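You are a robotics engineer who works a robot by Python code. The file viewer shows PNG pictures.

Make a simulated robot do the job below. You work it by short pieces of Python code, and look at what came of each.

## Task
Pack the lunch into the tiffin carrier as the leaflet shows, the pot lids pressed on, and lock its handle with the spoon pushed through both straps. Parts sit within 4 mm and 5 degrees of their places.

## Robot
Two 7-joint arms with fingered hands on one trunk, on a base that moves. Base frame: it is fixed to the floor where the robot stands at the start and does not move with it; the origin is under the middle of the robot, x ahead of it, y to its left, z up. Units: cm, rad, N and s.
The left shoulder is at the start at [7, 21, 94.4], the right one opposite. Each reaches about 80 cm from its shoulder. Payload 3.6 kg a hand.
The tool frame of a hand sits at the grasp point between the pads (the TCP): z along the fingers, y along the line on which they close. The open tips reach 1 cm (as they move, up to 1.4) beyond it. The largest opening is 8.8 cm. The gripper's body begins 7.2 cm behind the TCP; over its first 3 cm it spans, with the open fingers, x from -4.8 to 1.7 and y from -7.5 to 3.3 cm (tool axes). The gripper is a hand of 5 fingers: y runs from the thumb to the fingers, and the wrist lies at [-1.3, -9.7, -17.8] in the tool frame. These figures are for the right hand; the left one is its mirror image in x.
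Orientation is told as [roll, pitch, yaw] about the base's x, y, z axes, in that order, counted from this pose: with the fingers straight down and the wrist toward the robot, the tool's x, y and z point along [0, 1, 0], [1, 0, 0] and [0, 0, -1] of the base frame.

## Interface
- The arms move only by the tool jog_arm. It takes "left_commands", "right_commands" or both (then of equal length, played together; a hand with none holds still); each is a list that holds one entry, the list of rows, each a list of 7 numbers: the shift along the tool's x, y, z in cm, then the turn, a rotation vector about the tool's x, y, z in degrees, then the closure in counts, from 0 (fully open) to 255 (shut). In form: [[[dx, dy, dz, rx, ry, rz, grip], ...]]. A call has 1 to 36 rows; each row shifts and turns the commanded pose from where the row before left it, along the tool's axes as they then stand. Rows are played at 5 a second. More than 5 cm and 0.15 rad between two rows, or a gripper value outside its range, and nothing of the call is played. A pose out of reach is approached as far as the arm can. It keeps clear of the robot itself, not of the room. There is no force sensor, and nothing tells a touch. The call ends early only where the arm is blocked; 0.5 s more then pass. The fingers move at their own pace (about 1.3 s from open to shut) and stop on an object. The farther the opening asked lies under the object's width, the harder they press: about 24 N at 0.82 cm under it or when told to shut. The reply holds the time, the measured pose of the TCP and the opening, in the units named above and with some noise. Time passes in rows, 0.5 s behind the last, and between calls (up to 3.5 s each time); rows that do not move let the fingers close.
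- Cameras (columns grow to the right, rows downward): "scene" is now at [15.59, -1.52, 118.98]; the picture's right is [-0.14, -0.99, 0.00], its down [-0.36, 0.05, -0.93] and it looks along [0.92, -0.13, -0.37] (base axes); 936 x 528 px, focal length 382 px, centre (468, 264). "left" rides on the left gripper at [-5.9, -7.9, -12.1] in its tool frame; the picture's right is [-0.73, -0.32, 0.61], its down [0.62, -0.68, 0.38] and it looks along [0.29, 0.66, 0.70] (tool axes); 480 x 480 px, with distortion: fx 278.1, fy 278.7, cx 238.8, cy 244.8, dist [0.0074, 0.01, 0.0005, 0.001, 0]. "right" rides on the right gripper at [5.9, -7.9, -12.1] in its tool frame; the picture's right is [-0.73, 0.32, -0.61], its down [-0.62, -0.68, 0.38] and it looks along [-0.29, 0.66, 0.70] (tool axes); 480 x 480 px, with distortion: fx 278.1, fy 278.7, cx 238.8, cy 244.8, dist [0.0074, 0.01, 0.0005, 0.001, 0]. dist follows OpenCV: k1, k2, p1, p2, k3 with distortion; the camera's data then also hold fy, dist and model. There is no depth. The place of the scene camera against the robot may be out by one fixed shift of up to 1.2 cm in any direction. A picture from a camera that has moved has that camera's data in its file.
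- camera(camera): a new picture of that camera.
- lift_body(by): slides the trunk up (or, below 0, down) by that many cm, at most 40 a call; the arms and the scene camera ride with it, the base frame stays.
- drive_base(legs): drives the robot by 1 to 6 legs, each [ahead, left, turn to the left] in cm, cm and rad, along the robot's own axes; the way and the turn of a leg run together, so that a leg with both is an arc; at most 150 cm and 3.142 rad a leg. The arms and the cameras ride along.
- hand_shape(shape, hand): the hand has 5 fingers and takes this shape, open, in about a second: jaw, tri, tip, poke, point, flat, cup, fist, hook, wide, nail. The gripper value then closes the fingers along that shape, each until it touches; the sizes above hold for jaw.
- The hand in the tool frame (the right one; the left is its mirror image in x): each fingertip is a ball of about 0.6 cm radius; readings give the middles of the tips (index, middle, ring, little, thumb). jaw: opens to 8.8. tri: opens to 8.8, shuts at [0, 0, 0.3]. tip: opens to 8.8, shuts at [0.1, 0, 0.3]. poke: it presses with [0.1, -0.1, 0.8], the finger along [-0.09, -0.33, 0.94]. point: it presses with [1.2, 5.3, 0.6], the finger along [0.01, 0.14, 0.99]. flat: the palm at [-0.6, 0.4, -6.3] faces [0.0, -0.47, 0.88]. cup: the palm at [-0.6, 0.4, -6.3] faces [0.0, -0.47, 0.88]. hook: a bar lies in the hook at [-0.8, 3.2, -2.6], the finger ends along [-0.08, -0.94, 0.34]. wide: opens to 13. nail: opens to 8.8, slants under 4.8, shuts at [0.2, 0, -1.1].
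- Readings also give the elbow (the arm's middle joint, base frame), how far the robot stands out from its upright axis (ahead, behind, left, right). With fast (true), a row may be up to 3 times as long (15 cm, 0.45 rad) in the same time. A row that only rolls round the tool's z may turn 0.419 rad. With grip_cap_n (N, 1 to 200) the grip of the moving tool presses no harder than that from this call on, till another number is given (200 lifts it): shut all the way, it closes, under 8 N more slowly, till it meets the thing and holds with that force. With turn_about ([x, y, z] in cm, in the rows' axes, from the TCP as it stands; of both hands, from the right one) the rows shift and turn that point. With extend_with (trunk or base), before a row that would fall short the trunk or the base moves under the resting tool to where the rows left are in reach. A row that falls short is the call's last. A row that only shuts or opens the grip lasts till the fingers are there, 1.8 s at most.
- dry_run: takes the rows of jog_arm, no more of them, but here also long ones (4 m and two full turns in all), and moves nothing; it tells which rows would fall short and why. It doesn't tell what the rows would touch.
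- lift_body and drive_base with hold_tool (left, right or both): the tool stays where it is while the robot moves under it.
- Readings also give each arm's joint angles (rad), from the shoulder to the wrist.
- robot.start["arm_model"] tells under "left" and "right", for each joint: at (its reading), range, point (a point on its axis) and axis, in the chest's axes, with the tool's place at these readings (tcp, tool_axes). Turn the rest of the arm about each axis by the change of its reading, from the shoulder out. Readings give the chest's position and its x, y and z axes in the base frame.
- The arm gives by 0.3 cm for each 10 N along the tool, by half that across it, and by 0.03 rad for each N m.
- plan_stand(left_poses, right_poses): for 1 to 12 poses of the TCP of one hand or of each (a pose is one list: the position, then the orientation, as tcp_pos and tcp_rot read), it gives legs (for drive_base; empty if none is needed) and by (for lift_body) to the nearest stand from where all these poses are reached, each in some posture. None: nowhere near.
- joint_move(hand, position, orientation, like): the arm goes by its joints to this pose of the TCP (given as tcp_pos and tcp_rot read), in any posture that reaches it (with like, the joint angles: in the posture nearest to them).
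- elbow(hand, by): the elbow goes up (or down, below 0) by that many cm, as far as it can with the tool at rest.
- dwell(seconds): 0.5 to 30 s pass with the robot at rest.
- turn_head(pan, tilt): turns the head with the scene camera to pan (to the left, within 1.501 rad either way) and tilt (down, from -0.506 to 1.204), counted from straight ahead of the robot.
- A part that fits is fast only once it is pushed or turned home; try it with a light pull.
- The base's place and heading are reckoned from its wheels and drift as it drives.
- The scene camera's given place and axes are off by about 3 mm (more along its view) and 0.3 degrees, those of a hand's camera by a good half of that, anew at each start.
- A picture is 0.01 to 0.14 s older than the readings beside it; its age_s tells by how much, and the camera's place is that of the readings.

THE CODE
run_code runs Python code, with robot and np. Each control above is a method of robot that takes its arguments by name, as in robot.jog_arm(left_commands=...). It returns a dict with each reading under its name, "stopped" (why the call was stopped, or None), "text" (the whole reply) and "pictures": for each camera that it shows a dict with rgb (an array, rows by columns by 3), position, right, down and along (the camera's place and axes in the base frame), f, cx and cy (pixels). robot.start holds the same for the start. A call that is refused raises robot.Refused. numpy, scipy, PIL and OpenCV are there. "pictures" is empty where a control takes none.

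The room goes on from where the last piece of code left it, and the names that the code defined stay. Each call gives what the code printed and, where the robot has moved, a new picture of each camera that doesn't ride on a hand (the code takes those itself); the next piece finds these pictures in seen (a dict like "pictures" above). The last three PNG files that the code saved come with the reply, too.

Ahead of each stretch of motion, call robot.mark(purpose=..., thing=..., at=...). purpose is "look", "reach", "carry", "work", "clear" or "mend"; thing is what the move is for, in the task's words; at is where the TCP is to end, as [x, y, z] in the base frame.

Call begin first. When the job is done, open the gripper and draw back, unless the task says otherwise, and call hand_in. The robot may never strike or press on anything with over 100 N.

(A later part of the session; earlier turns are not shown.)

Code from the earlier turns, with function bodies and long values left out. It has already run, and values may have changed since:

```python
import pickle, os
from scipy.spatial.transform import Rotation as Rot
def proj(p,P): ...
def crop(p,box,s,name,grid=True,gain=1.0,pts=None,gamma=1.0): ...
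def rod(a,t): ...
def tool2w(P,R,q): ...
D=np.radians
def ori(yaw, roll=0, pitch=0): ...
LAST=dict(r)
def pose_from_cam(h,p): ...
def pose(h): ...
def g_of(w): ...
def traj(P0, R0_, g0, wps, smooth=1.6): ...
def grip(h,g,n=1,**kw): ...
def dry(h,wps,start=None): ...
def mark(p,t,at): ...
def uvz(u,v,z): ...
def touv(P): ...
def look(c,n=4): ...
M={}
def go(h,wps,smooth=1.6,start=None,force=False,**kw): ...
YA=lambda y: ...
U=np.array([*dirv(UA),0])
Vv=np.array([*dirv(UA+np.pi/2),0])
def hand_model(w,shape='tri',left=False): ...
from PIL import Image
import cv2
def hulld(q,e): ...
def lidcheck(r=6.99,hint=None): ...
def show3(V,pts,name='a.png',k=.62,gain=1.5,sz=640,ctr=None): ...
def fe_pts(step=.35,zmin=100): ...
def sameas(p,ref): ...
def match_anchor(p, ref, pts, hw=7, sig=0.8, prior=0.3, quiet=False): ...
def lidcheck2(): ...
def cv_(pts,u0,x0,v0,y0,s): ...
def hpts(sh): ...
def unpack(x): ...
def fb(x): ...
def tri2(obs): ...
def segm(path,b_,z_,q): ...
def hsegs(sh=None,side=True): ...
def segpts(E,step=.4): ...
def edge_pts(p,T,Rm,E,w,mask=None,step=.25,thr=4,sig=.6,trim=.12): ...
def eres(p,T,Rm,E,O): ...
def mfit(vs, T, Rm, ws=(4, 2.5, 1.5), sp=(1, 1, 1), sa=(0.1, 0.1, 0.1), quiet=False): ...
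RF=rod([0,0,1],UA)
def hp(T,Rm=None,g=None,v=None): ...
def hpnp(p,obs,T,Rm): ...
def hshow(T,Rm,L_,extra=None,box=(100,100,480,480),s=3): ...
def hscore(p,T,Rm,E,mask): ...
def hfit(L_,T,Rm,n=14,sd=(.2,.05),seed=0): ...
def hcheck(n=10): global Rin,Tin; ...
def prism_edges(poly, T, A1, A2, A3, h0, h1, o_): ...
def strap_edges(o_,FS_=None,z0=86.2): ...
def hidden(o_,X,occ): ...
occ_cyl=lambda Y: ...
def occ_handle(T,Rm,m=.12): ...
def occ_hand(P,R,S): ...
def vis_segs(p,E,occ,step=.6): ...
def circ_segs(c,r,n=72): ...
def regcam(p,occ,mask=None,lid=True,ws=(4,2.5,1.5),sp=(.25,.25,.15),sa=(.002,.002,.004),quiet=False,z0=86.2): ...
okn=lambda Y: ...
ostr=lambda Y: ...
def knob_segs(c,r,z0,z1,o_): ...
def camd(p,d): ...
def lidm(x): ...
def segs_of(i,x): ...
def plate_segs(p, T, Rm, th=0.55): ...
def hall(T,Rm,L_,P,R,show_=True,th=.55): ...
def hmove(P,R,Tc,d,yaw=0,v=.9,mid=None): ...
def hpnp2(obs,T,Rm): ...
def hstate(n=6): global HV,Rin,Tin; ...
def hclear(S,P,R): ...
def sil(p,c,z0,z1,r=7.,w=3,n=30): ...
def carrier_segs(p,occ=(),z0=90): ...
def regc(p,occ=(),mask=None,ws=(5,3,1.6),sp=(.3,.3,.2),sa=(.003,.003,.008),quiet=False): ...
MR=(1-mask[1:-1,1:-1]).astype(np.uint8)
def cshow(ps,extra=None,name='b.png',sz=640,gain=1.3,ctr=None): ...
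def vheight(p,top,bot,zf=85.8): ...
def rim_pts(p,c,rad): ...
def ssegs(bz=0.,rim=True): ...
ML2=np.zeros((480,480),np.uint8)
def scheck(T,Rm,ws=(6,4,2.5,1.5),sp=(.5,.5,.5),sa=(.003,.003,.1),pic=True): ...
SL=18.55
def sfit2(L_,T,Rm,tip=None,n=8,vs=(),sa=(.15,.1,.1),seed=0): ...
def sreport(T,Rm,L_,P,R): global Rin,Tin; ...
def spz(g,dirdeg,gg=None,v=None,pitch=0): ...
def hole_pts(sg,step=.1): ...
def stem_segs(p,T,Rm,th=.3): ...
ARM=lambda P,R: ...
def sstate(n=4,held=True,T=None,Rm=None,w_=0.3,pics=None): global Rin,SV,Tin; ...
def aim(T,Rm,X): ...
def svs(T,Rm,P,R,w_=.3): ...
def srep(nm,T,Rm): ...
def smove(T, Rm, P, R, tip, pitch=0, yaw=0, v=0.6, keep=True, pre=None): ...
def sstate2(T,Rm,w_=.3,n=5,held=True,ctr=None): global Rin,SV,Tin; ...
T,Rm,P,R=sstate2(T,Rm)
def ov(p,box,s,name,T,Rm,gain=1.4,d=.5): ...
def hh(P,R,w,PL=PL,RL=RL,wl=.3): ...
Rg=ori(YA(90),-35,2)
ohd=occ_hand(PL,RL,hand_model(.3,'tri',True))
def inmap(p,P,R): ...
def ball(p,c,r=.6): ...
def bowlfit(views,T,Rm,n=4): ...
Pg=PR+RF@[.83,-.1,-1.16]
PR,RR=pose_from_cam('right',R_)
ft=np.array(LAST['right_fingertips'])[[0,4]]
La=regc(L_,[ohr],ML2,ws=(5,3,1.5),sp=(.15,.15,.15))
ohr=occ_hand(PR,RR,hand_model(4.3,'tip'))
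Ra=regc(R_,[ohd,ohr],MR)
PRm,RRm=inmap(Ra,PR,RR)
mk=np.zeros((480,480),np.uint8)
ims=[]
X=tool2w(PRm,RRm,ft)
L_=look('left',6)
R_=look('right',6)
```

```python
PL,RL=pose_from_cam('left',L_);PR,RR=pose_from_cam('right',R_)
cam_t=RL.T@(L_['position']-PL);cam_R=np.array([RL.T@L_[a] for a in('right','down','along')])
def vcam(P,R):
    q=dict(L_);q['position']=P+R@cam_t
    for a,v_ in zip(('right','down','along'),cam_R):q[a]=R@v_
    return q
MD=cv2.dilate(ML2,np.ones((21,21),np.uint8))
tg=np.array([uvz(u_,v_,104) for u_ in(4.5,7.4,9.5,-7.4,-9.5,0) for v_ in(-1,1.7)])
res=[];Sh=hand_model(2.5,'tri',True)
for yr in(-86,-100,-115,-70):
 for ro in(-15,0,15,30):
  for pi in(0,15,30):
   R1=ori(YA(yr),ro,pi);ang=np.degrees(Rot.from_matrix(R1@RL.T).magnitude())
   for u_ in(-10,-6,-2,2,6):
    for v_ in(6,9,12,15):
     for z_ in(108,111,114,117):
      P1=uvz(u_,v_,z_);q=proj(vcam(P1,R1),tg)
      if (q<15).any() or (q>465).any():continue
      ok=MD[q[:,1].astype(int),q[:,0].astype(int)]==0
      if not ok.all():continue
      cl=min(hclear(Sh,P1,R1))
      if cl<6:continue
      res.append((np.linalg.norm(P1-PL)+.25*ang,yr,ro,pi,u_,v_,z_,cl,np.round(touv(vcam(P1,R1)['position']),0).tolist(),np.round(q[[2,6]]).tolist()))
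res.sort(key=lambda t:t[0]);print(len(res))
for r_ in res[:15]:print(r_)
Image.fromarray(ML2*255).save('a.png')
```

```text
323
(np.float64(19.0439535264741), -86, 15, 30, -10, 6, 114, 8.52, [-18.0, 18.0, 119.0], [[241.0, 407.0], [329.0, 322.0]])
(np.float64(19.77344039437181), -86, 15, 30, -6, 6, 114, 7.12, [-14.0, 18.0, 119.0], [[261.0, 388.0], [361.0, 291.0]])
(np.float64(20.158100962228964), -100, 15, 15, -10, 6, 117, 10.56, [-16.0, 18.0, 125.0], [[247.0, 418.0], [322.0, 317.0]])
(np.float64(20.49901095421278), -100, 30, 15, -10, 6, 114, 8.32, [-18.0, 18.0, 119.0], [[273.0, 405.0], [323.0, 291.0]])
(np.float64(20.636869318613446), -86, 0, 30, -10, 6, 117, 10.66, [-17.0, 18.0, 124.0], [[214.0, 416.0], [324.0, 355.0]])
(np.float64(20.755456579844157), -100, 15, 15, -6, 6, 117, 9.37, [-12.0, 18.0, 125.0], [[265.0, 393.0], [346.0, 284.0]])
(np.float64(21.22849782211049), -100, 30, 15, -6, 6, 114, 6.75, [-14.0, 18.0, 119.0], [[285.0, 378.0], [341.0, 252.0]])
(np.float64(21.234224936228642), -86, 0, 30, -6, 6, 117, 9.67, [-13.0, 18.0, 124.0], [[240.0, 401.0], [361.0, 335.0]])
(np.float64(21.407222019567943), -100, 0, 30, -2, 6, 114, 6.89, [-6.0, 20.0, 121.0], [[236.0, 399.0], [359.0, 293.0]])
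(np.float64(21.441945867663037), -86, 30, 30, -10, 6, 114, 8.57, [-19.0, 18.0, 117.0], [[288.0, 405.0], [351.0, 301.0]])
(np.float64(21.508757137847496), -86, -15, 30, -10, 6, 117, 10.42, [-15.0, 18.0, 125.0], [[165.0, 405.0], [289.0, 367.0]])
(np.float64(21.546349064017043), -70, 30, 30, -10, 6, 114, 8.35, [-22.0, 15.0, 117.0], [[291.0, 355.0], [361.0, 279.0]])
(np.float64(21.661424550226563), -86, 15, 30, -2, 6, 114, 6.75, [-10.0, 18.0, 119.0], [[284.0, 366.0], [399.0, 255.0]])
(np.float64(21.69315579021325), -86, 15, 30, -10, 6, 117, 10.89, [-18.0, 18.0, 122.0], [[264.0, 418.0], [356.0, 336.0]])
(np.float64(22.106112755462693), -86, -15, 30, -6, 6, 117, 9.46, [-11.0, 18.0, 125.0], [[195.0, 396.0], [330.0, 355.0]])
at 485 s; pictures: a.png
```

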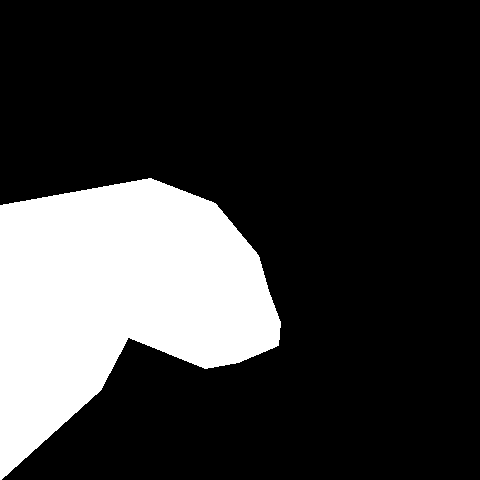

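```python
R1=ori(YA(-98),3,29);P1=uvz(-2.5,8.5,115)
print(proj(vcam(P1,R1),tg).round(), dry('left',[(PL+[0,0,3],RL),(P1,R1)])[:200])
wps=[(PL+[0,0,3.2]+.3*Vv,RL,None,1.4),(P1,R1,None,3.5)]
tr=traj(PL,RL,g_of(2.2),wps,1.4)
print([(hh(PR,RR,2.7,p_,r_,2.2)[0],min(hclear(hand_model(2.2,'tri',True),p_,r_))) for p_,r_,_ in tr])
assert 'every row' in dry('left',[(PL+[0,0,3],RL),(P1,R1)])
mark('clear','spoon',P1)
grip('left',g_of(2.2))
L_=look('left',4);R_=look('right',4);print(LAST['right_grip_width'])
crop(L_,(0,160,480,480),3,'a.png',gain=1.5);crop(R_,(150,220,350,480),4,'b.png',gain=1.8)
```

```text
[[265. 362.]
 [271. 383.]
 [246. 380.]
 [249. 402.]
 [232. 393.]
 [234. 416.]
 [353. 283.]
 [369. 297.]
 [370. 267.]
 [388. 280.]
 [297. 334.]
 [306. 352.]] every row is in reach
left fingertips at the last pose, as now bent (base frame): [[90.4, 9.4, 114.8], [92.0, 9.5, 115.1], [92.7, 13.3, 119.6], [93.7, 13.6, 120.0], [91.1, 10.9, 114.3]]
[(np.float64(3.0), 0.47), (np.float64(3.39), 1.02), (np.float64(3.96), 1.1), (np.float64(4.78), 2.18), (np.float64(6.61), 3.14), (np.float64(9.11), 5.56), (np.float64(11.76), 8.16), (np.float64(12.89), 9.21)]
w 2.09 [[-0.83, 1.71, 0.45], [0.65, 1.71, 0.34], [2.13, -0.55, -4.81], [3.07, -0.68, -5.35], [-0.01, -1.83, 0.29]] None
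2.52
at 487 s; pictures: scene, a.png, b.png
```

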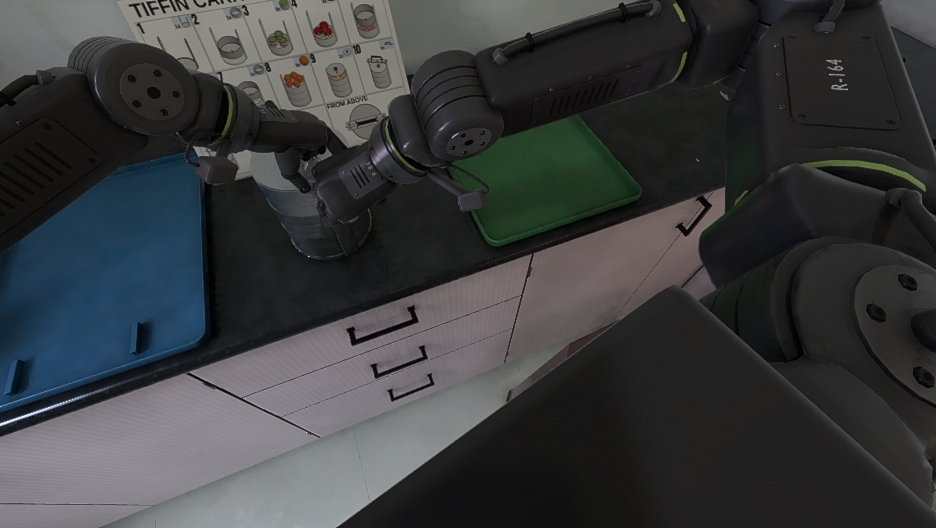

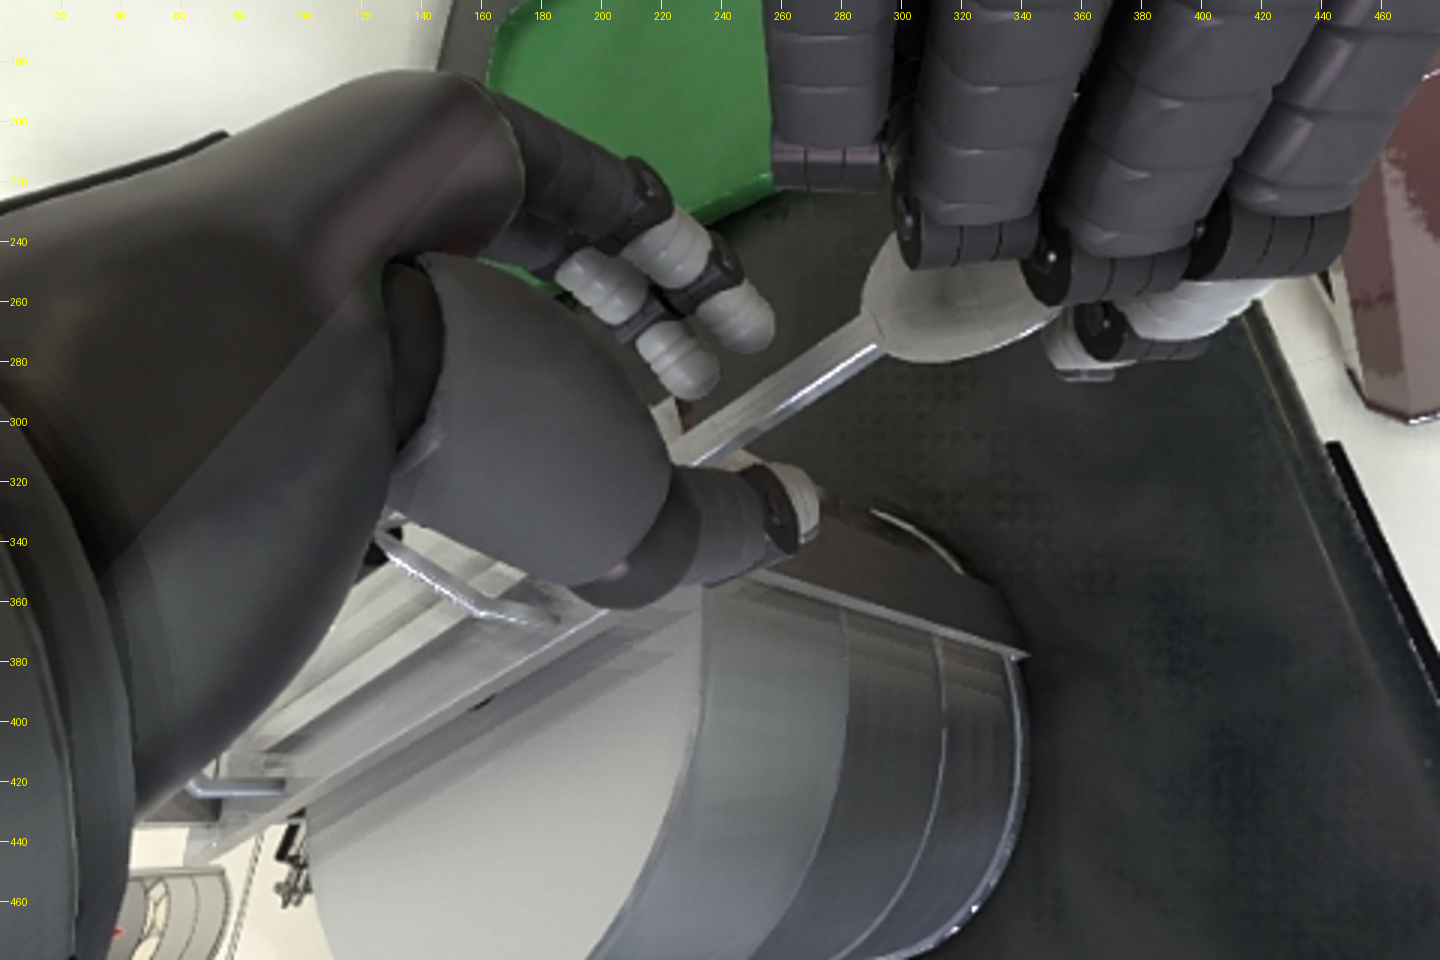

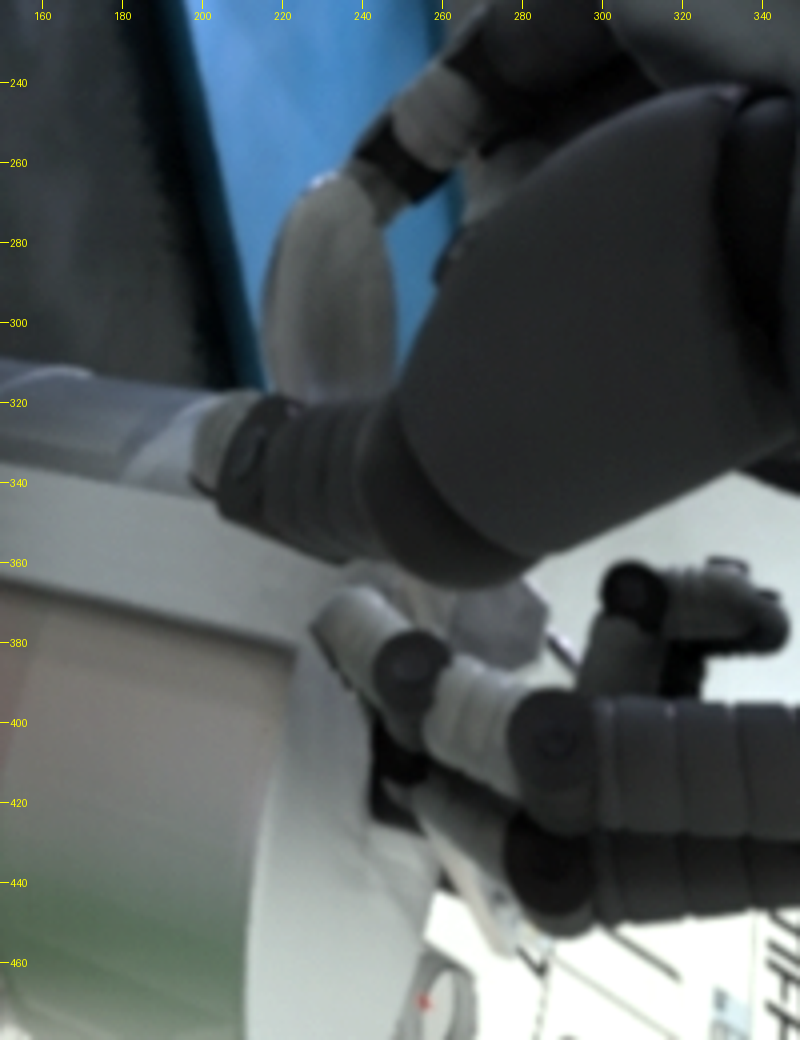

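```python
PL,RL=pose_from_cam('left',L_)
go('left',[(PL+[0,0,3.6]+.2*Vv-.3*U,RL,None,1.4),(P1,R1,None,3.5)],start=(PL,RL),smooth=1.4)
L_=look('left',8);R_=look('right',8);S_=look('scene',8);print(LAST['right_grip_width'],LAST['right_fingertips'])
crop(L_,(200,180,480,460),5,'a.png',gain=1.4);crop(R_,(150,230,350,480),5,'b.png',gain=1.6);crop(S_,(240,80,380,230),8,'c.png',gain=1.6)
```

```text
rows 8 err [-0.11  0.06  0.02] [ 0.17 -0.02 -0.02]
left t 489.0 P [ 91.14  10.16 115.02] rpy [  3.46 -28.79 -86.57] w 2.09 q [1.344, 0.435, -1.014, 1.208, 2.124, -1.204, -1.037] stop None
2.52 [[-0.08, 1.81, 0.28], [-0.7, -0.39, -4.07], [-2.12, -0.58, -4.69], [-3.05, -0.76, -5.28], [0.09, -1.99, 0.29]]
at 489 s; pictures: scene, a.png, b.png, c.png
```

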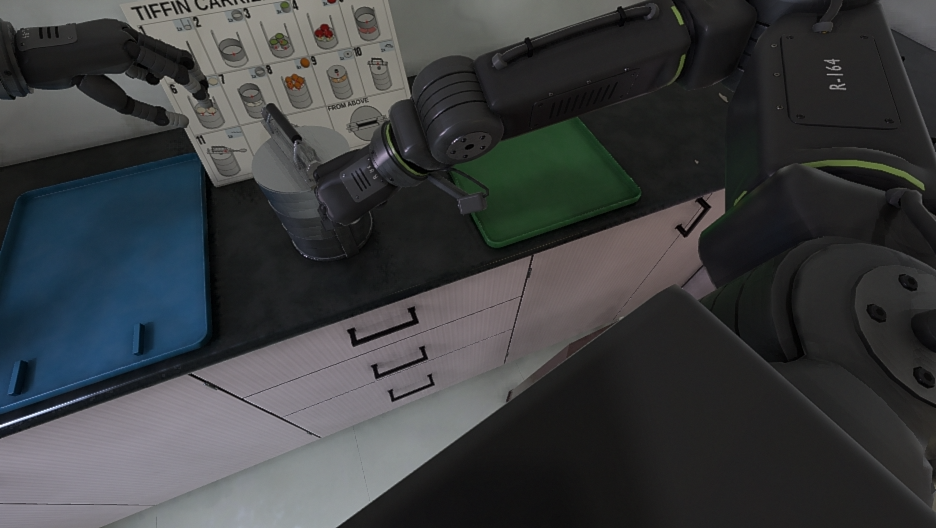

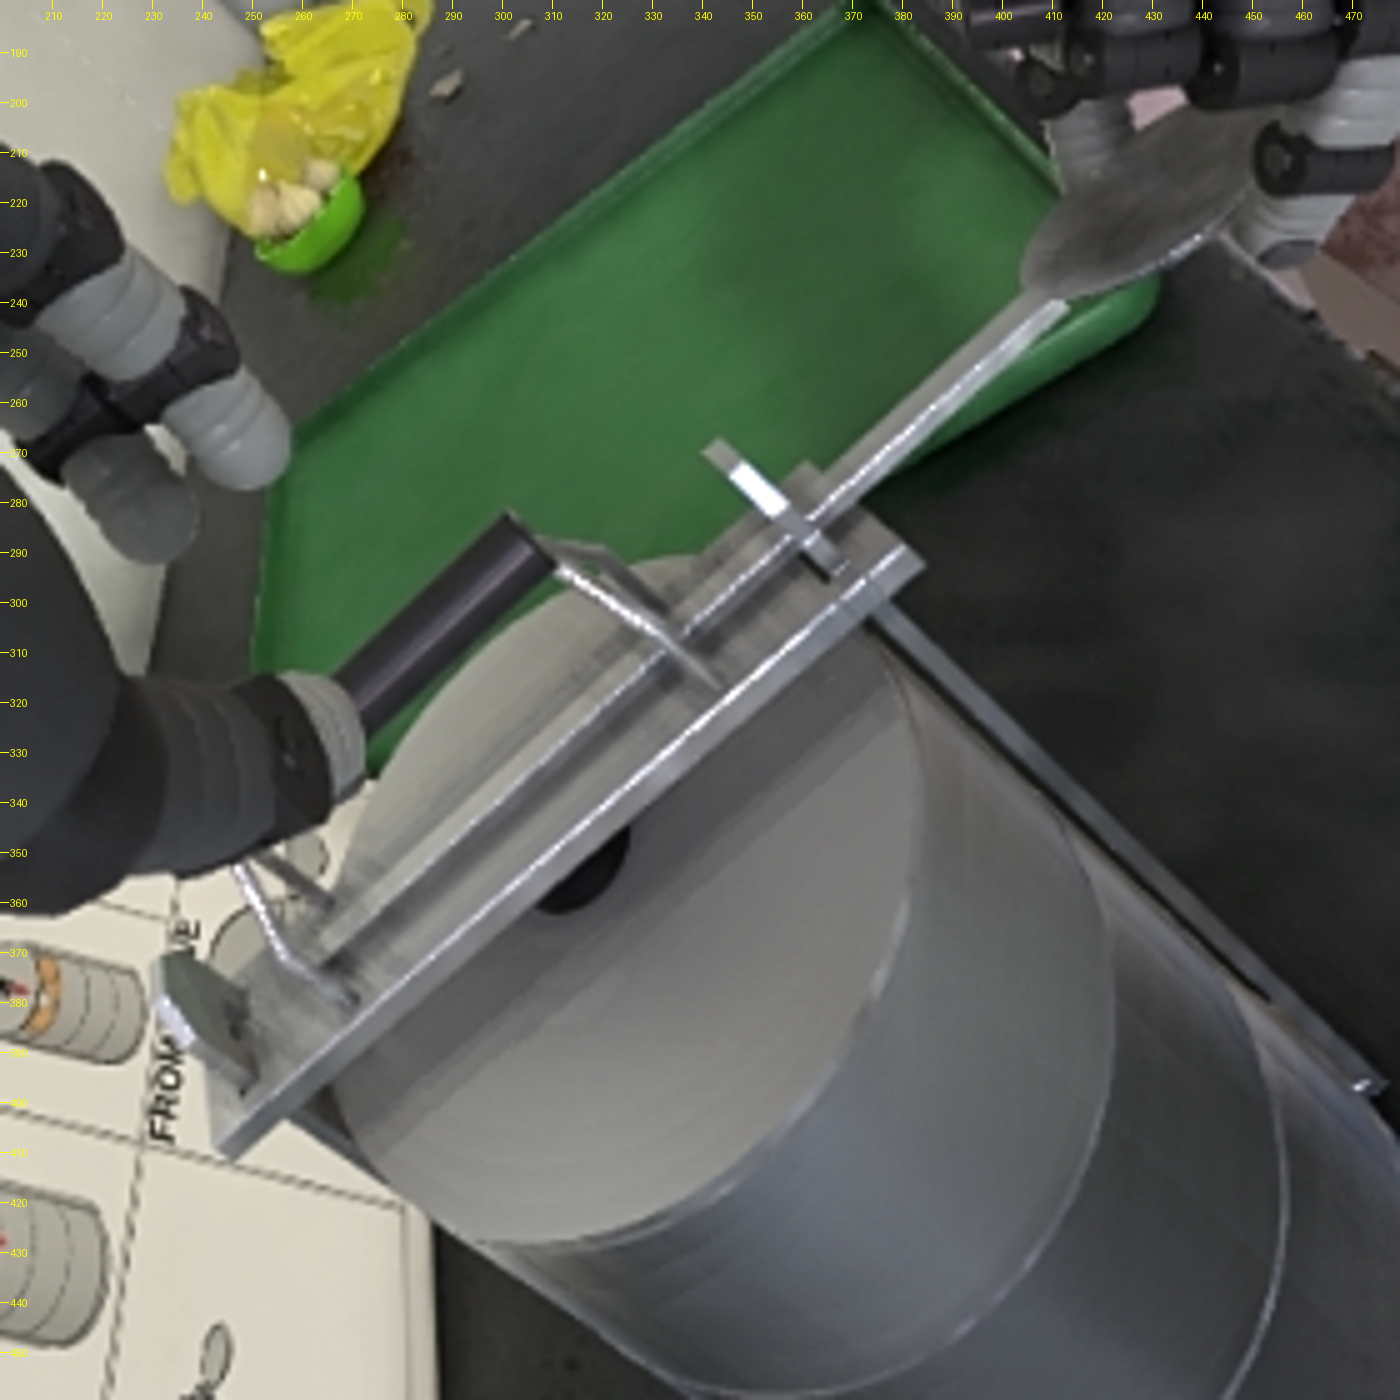

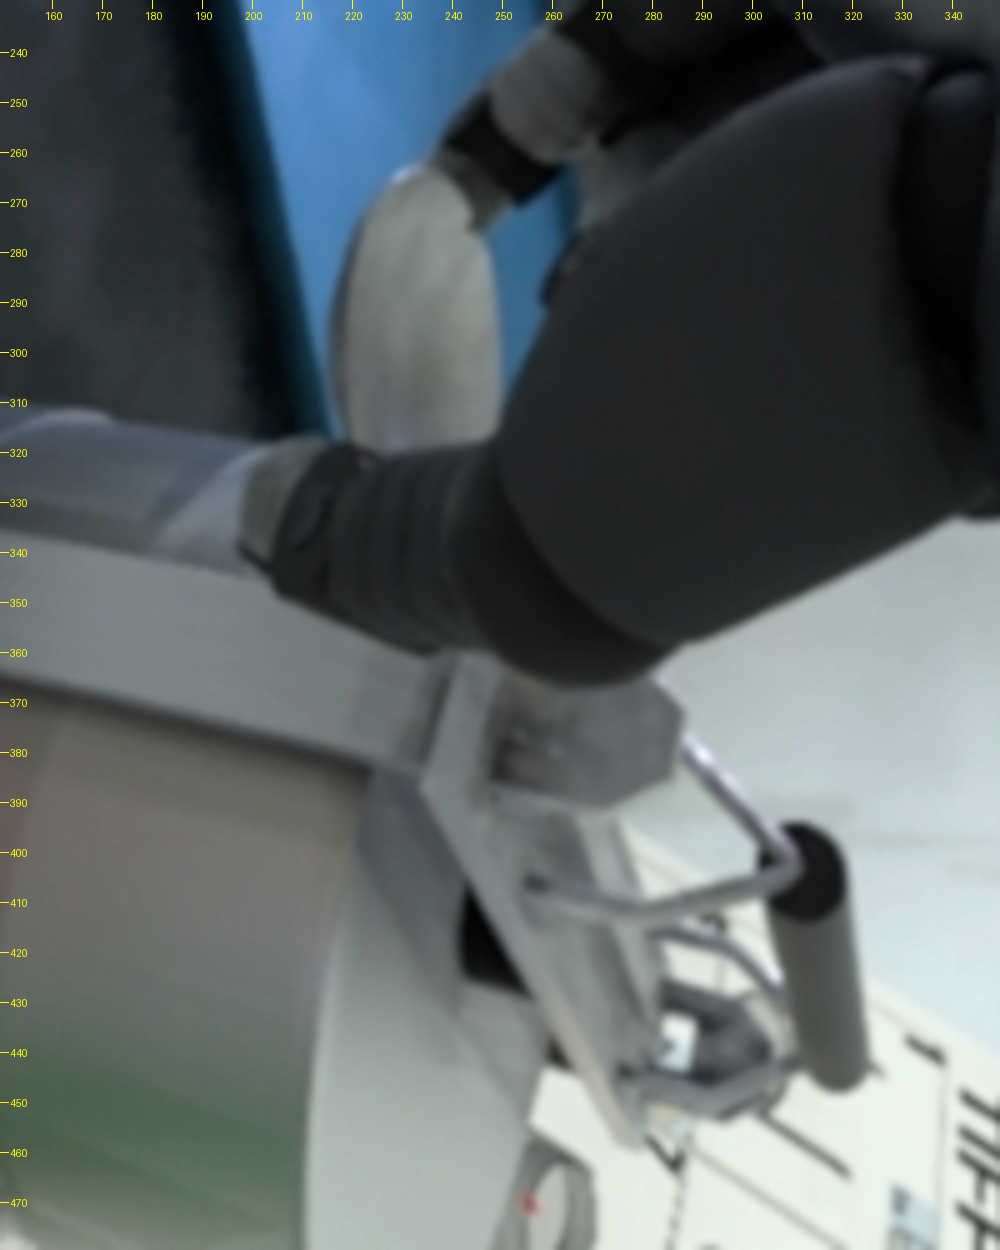

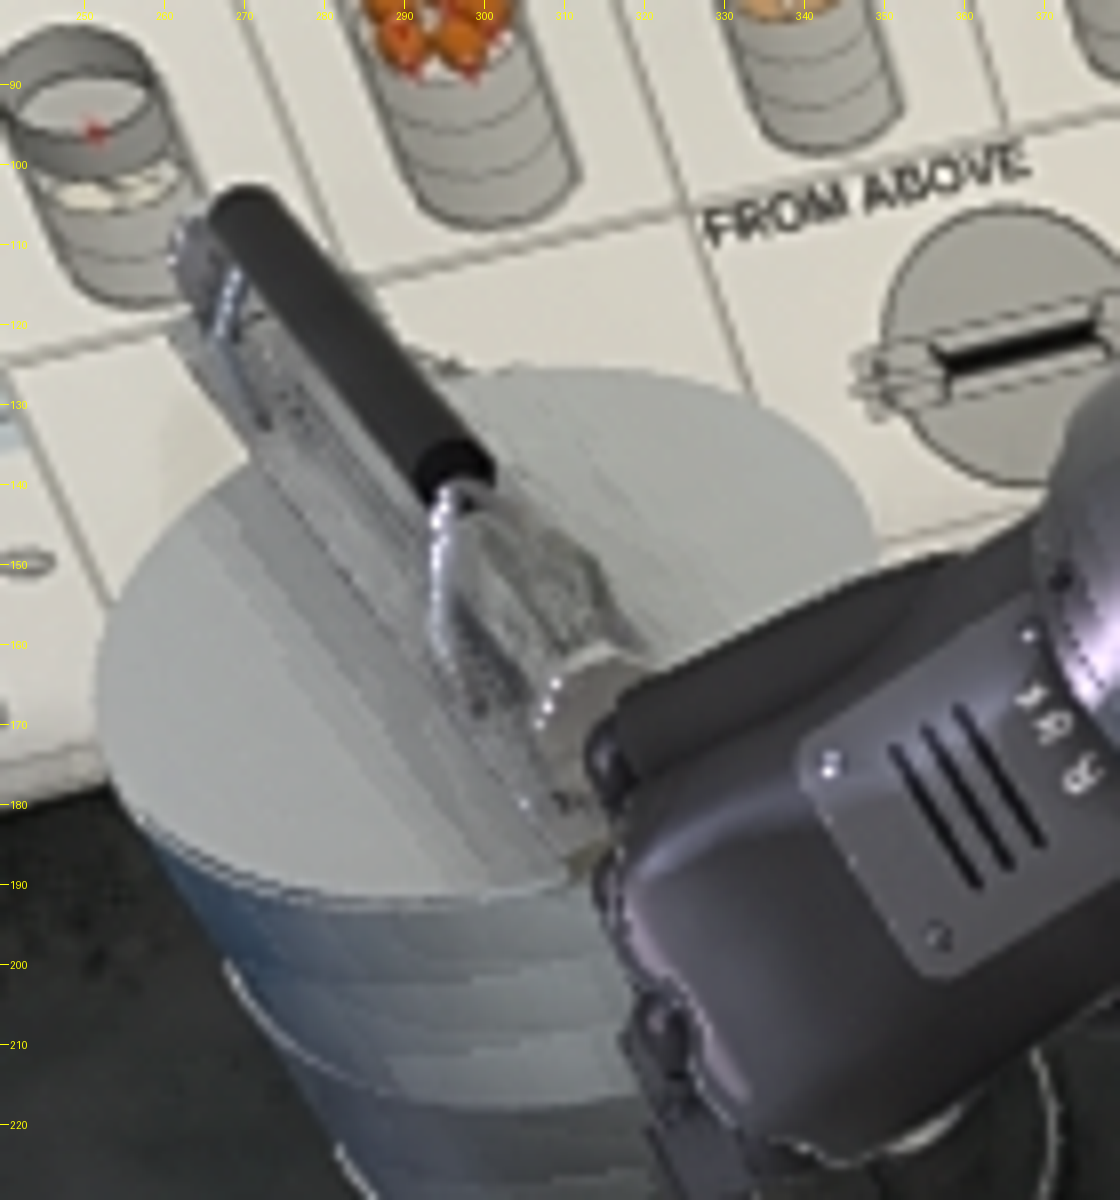

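```python
ML3=ML2.copy();cv2.fillPoly(ML3,[np.array([[200,300],[276,312],[277,338],[245,356],[200,368]])],1)
bar=lambda Y:(abs(((Y-M['plate'])@RF)[...,0])<4.5)&(np.hypot(((Y-M['plate'])@RF)[...,1],((Y-M['plate'])@RF)[...,2]-3.87)<.9)
arch=lambda Y:(lambda Z:(abs(abs(Z[...,0])-4.1)<.45)&(Z[...,2]>0)&(Z[...,2]<3.6)&(abs(abs(Z[...,1])-np.clip((3.9-Z[...,2])*.6,0,1.4))<.4))((Y-M['plate'])@RF)
MR2=np.zeros((480,480),np.uint8);cv2.fillPoly(MR2,[np.array([[194,322],[210,314],[248,314],[262,275],[243,278],[236,258],[300,180],[480,200],[480,480],[440,480],[345,338],[285,362],[270,370],[235,365],[200,350]])],1)
def sstate3(T,Rm,n=8,box=None,new=True,sd=1.):
    global SV,PR,RR,L_,R_,S_
    if new:L_=look('left',10);R_=look('right',10);S_=look('scene',8)
    PR,RR=pose_from_cam('right',R_);ohr=occ_hand(PR,RR,hand_model(2.6,'tip'))
    osp=lambda Y:(lambda Z:(Z[...,0]>-5.3)&(Z[...,0]<SL+.2)&(abs(Z[...,1])<np.where(Z[...,0]<0,1.9,.55))&(abs(Z[...,2]+.15)<.35))((Y-T)@Rm)
    La=regc(L_,[osp],ML3,ws=(5,3,1.5),sp=(.2,.2,.15),quiet=True);Ra=regc(R_,[osp],MR2,ws=(6,3,1.5),quiet=True);print('reg',La['T'],Ra['T']);SV=(La,Ra)
    vs=[(p,[(Rm.T@(a-T),Rm.T@(b_-T)) for a,b_ in vis_segs(p,[(T+Rm@a,T+Rm@b_) for a,b_ in stem_segs(p,T,Rm)],oc+[ostr,bar,arch],.8)],m) for p,m,oc in((La,ML3,[ohr]),(Ra,MR2,[]))]
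    rng=np.random.default_rng(0);best=[]
    for i in range(n):
        Q=Rot.from_rotvec(sd*rng.normal(0,[.05,.012,.012])*(i>0)).as_matrix();g_=T+Rm@[5,0,0]+sd*rng.normal(0,.12,3)*(i>0);R1=Rm@Q;T1=g_-R1@[5,0,0]
        T1,R1=mfit(vs,T1,R1,ws=(3,1.8,1.2),sp=(.25,.25,.25),sa=(.08,.025,.02),quiet=True);best.append((sum(hscore(p,T1,R1,E,m) for p,E,m in vs),T1,R1))
    best.sort(key=lambda t:-t[0]);_,T1,R1=best[0];srep('pred',T,Rm)
    for b_ in best[:4]:srep('%.0f'%b_[0],b_[1],b_[2])
    sview(T1,R1);return T1,R1
def sview(T1,R1):
    La,Ra=SV
    for p,bx,s,nm in((La,(225,190,465,420),6,'a.png'),(Ra,(200,250,340,470),6,'b.png')):
        crop(p,bx,s,nm,gain=1.5,pts=proj(p,np.vstack([segpts(carrier_segs(p,()),.7),T1+segpts(stem_segs(p,T1,R1),.6)@R1.T])))
    a=np.array(Image.open('b.png'));crop(Ra,(200,250,340,470),6,'b.png',gain=1.5);Image.fromarray(np.hstack([a,np.array(Image.open('b.png'))])).save('b.png')
T0_,Rm0_=T.copy(),Rm.copy()
T,Rm=sstate3(T+[0,0,.3],RF@rod([0,1,0],D(1))@rod([1,0,0],D(-4)),n=14,new=False)
```

```text
reg [-0.26  0.09  0.05] [-0.19  0.1   0.09]
pred tip [  5.27   0.08 104.1 ] neck [-13.28   0.08 104.42] near hole [  0.08 104.32] far hole [  0.08 104.06] ang [-4.    1.    0.03]
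112 tip [  5.53   0.23 104.27] neck [-13.02   0.18 104.41] near hole [  0.2  104.37] far hole [  0.23 104.25] ang [1.32 0.45 0.13]
111 tip [  5.52   0.23 104.27] neck [-13.03   0.18 104.41] near hole [  0.19 104.37] far hole [  0.23 104.25] ang [1.61 0.46 0.15]
110 tip [  5.52   0.24 104.27] neck [-13.03   0.17 104.41] near hole [  0.19 104.37] far hole [  0.25 104.25] ang [1.96 0.45 0.21]
110 tip [  5.53   0.22 104.26] neck [-13.02   0.2  104.42] near hole [  0.21 104.37] far hole [  0.22 104.24] ang [0.61 0.51 0.04]
at 489 s; pictures: a.png, b.png
```

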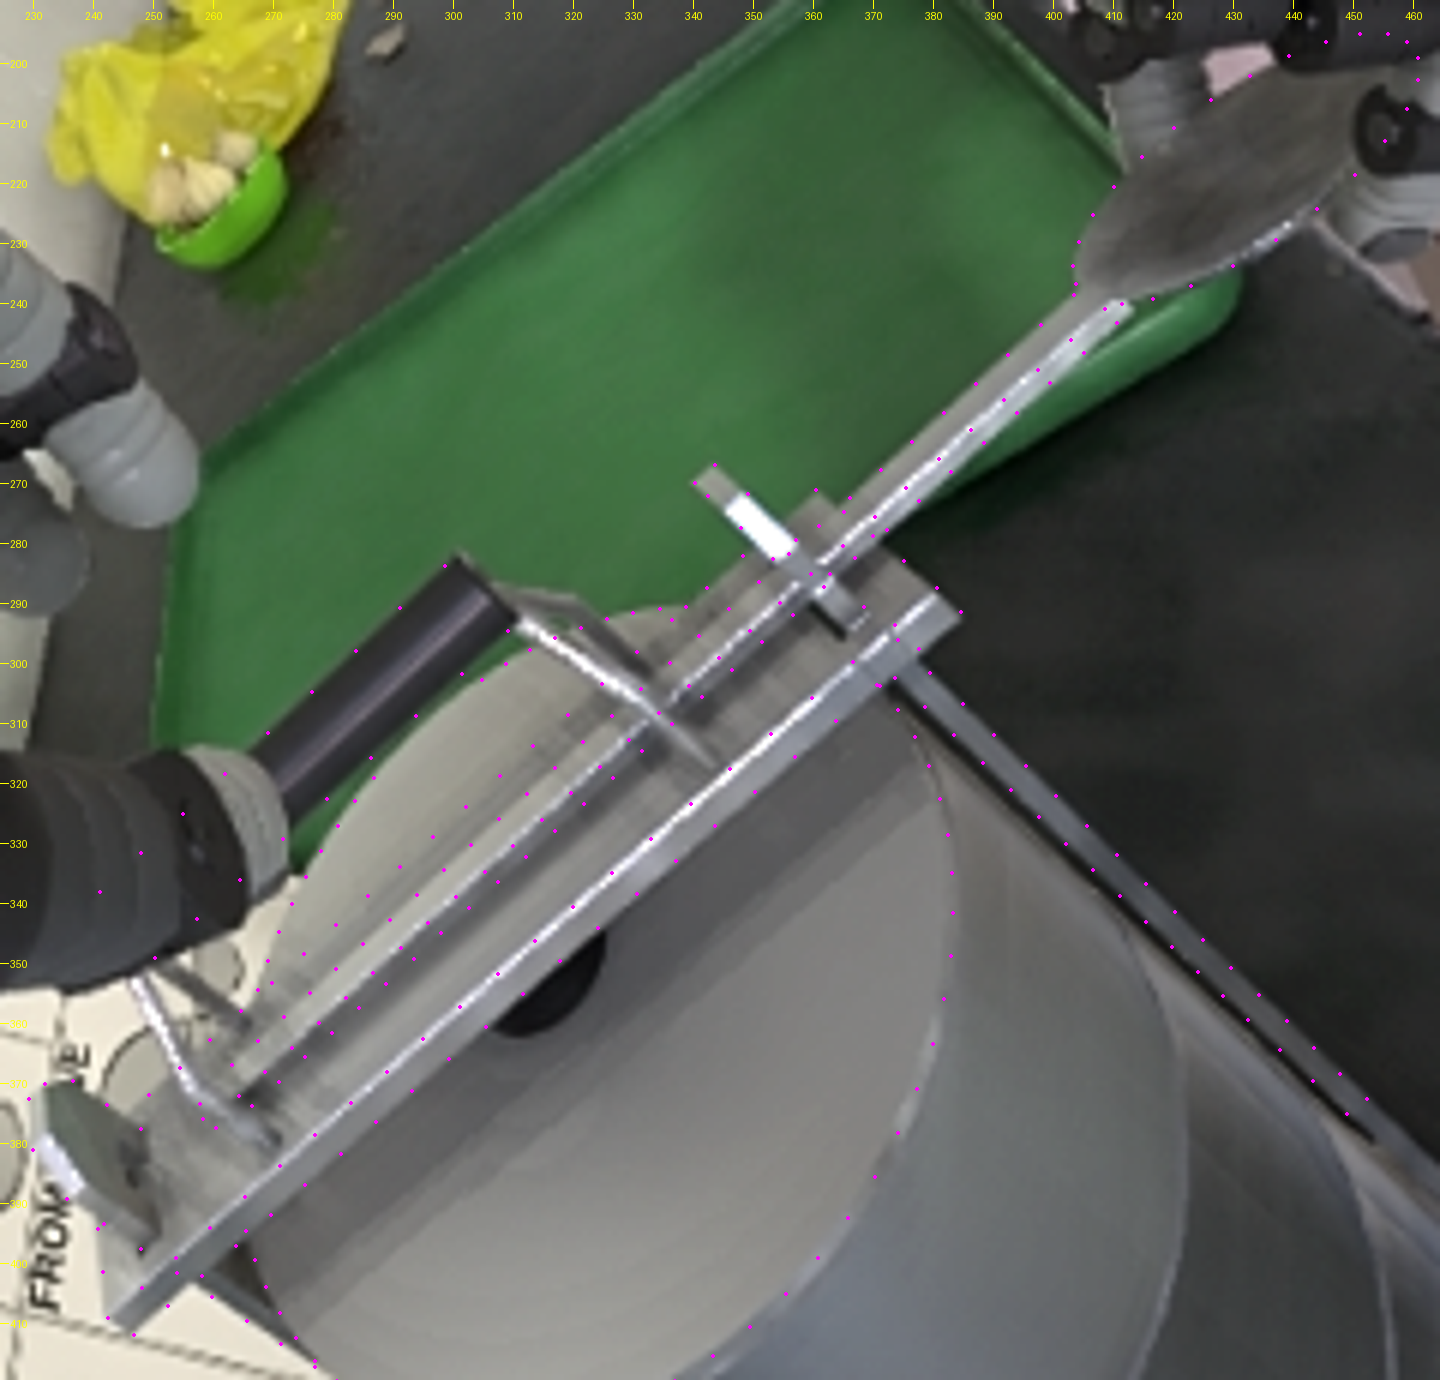

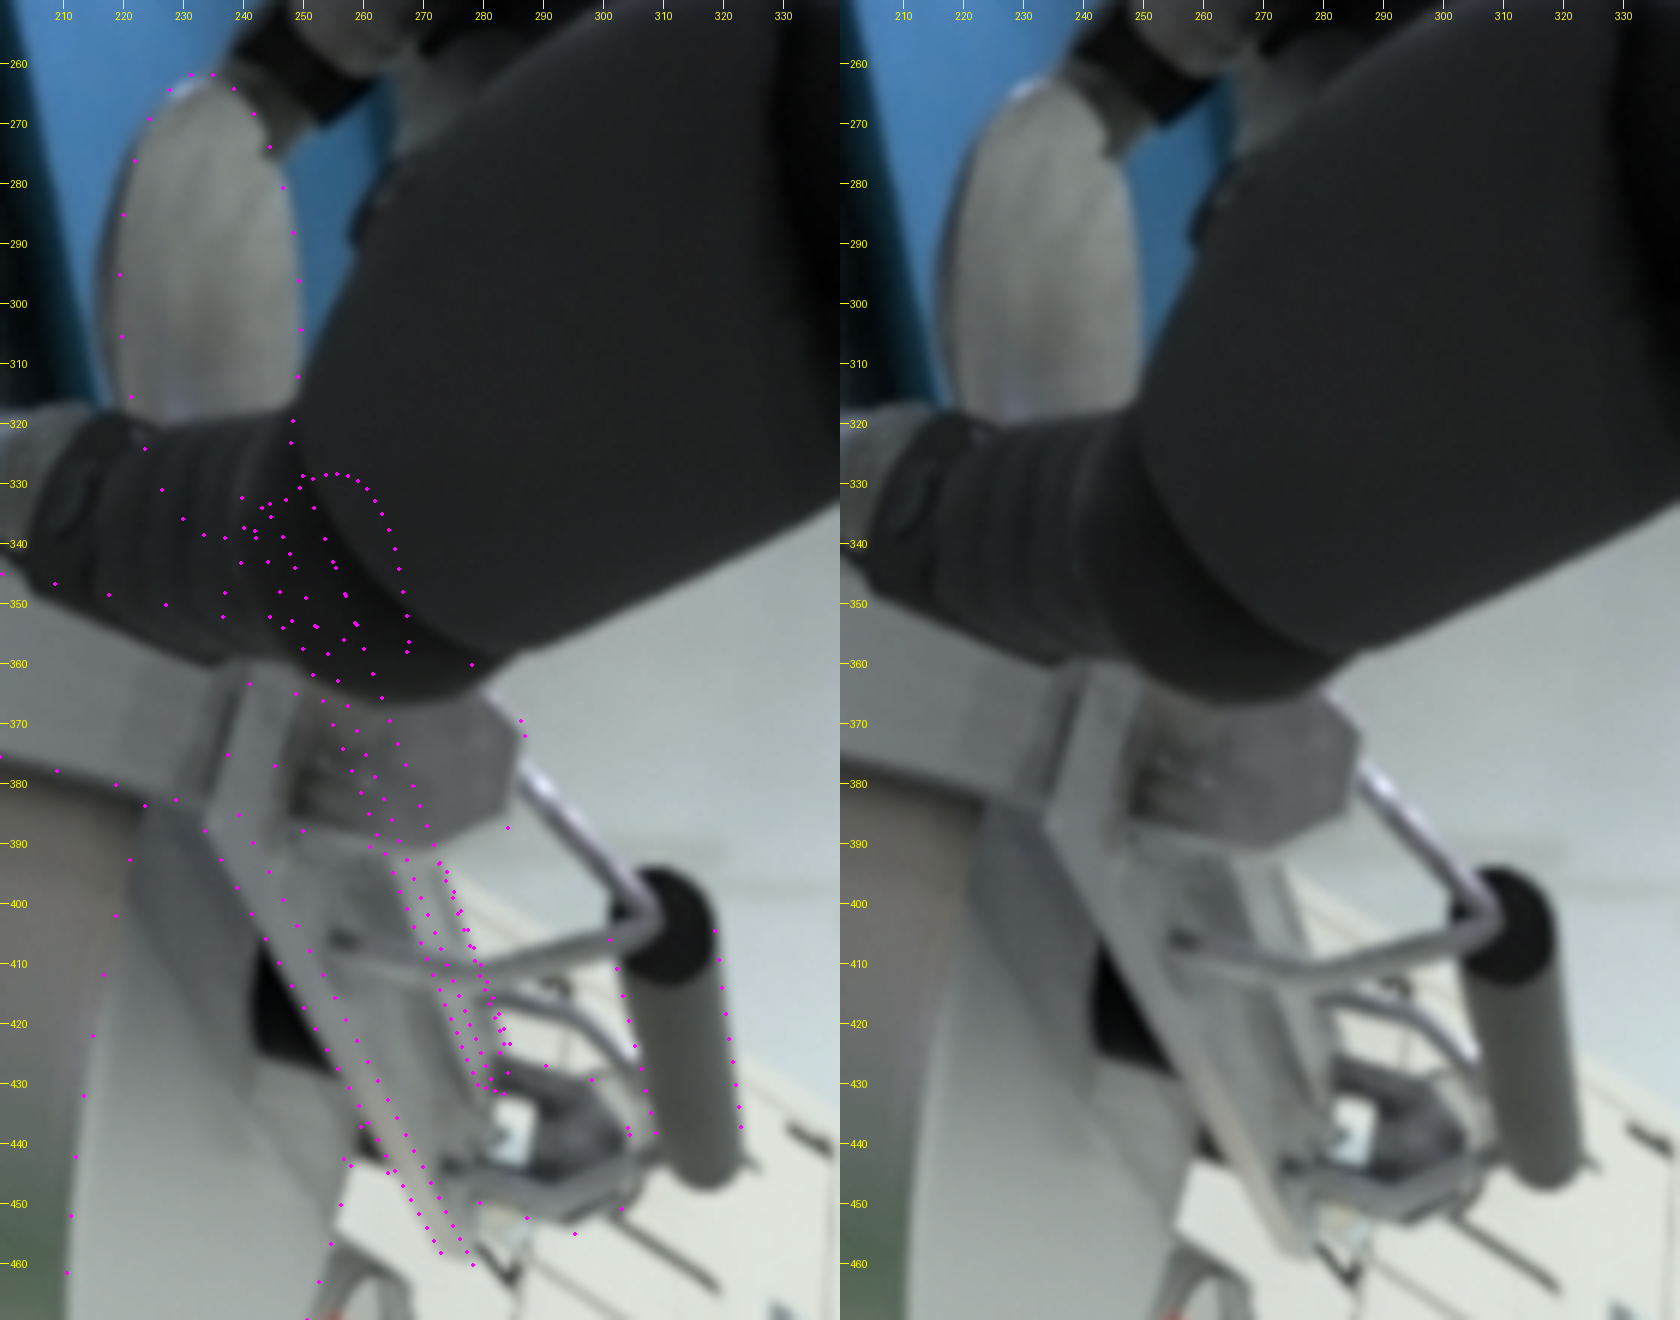

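```python
T=T+RF@[0,-.14,-.13];srep('adj',T,Rm)
def rmove(d,v=.6,R=None):
    global T
    P0,R0=PR.copy(),RR.copy();go('right',[(P0+RF@np.array(d,float),R0 if R is None else R,None,v)],start=(P0,R0),smooth=1.2)
    P1_,_=pose('right');T=T+P1_-P0;print('moved',RF.T@(P1_-P0),'w',LAST['right_grip_width'])
mark('work','spoon',PR+3.8*U)
rmove([1.3,0,-.05])
T,Rm=sstate3(T,Rm,n=8,sd=.6)
La,Ra=SV
crop(La,(225,350,285,410),14,'c.png',gain=1.5)
```

```text
adj tip [  5.53   0.09 104.14] neck [-13.02   0.04 104.28] near hole [  0.06 104.24] far hole [  0.09 104.12] ang [1.32 0.45 0.13]
rows 4 err [ 0.03 -0.13  0.15] [-0.01 -0.    0.01]
right t 490.2 P [ 81.13  -0.66 104.15] rpy [-35.38  -1.7  103.87] w 2.52 q [1.723, 1.033, -1.866, 2.258, 1.22, -0.539, -0.456] stop None
moved [ 1.3  -0.14  0.1 ] w 2.52
reg [-0.29  0.07  0.02] [-0.15  0.08  0.2 ]
pred tip [  6.83  -0.05 104.23] neck [-11.72  -0.09 104.38] near hole [ -0.08 104.35] far hole [ -0.05 104.23] ang [1.32 0.45 0.13]
117 tip [  6.81   0.2  104.32] neck [-11.74   0.12 104.42] near hole [  0.14 104.4 ] far hole [  0.2  104.32] ang [1.77 0.29 0.23]
108 tip [  6.83   0.03 104.2 ] neck [-11.72   0.1  104.4 ] near hole [  0.09 104.35] far hole [  0.03 104.2 ] ang [ 2.12  0.6  -0.23]
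107 tip [  6.82   0.03 104.2 ] neck [-11.73   0.1  104.4 ] near hole [  0.09 104.35] far hole [  0.03 104.19] ang [ 2.2   0.61 -0.23]
107 tip [  6.82   0.03 104.2 ] neck [-11.72   0.1  104.4 ] near hole [  0.09 104.35] far hole [  0.03 104.19] ang [ 2.14  0.6  -0.23]
at 490 s; pictures: scene, a.png, b.png, c.png
```

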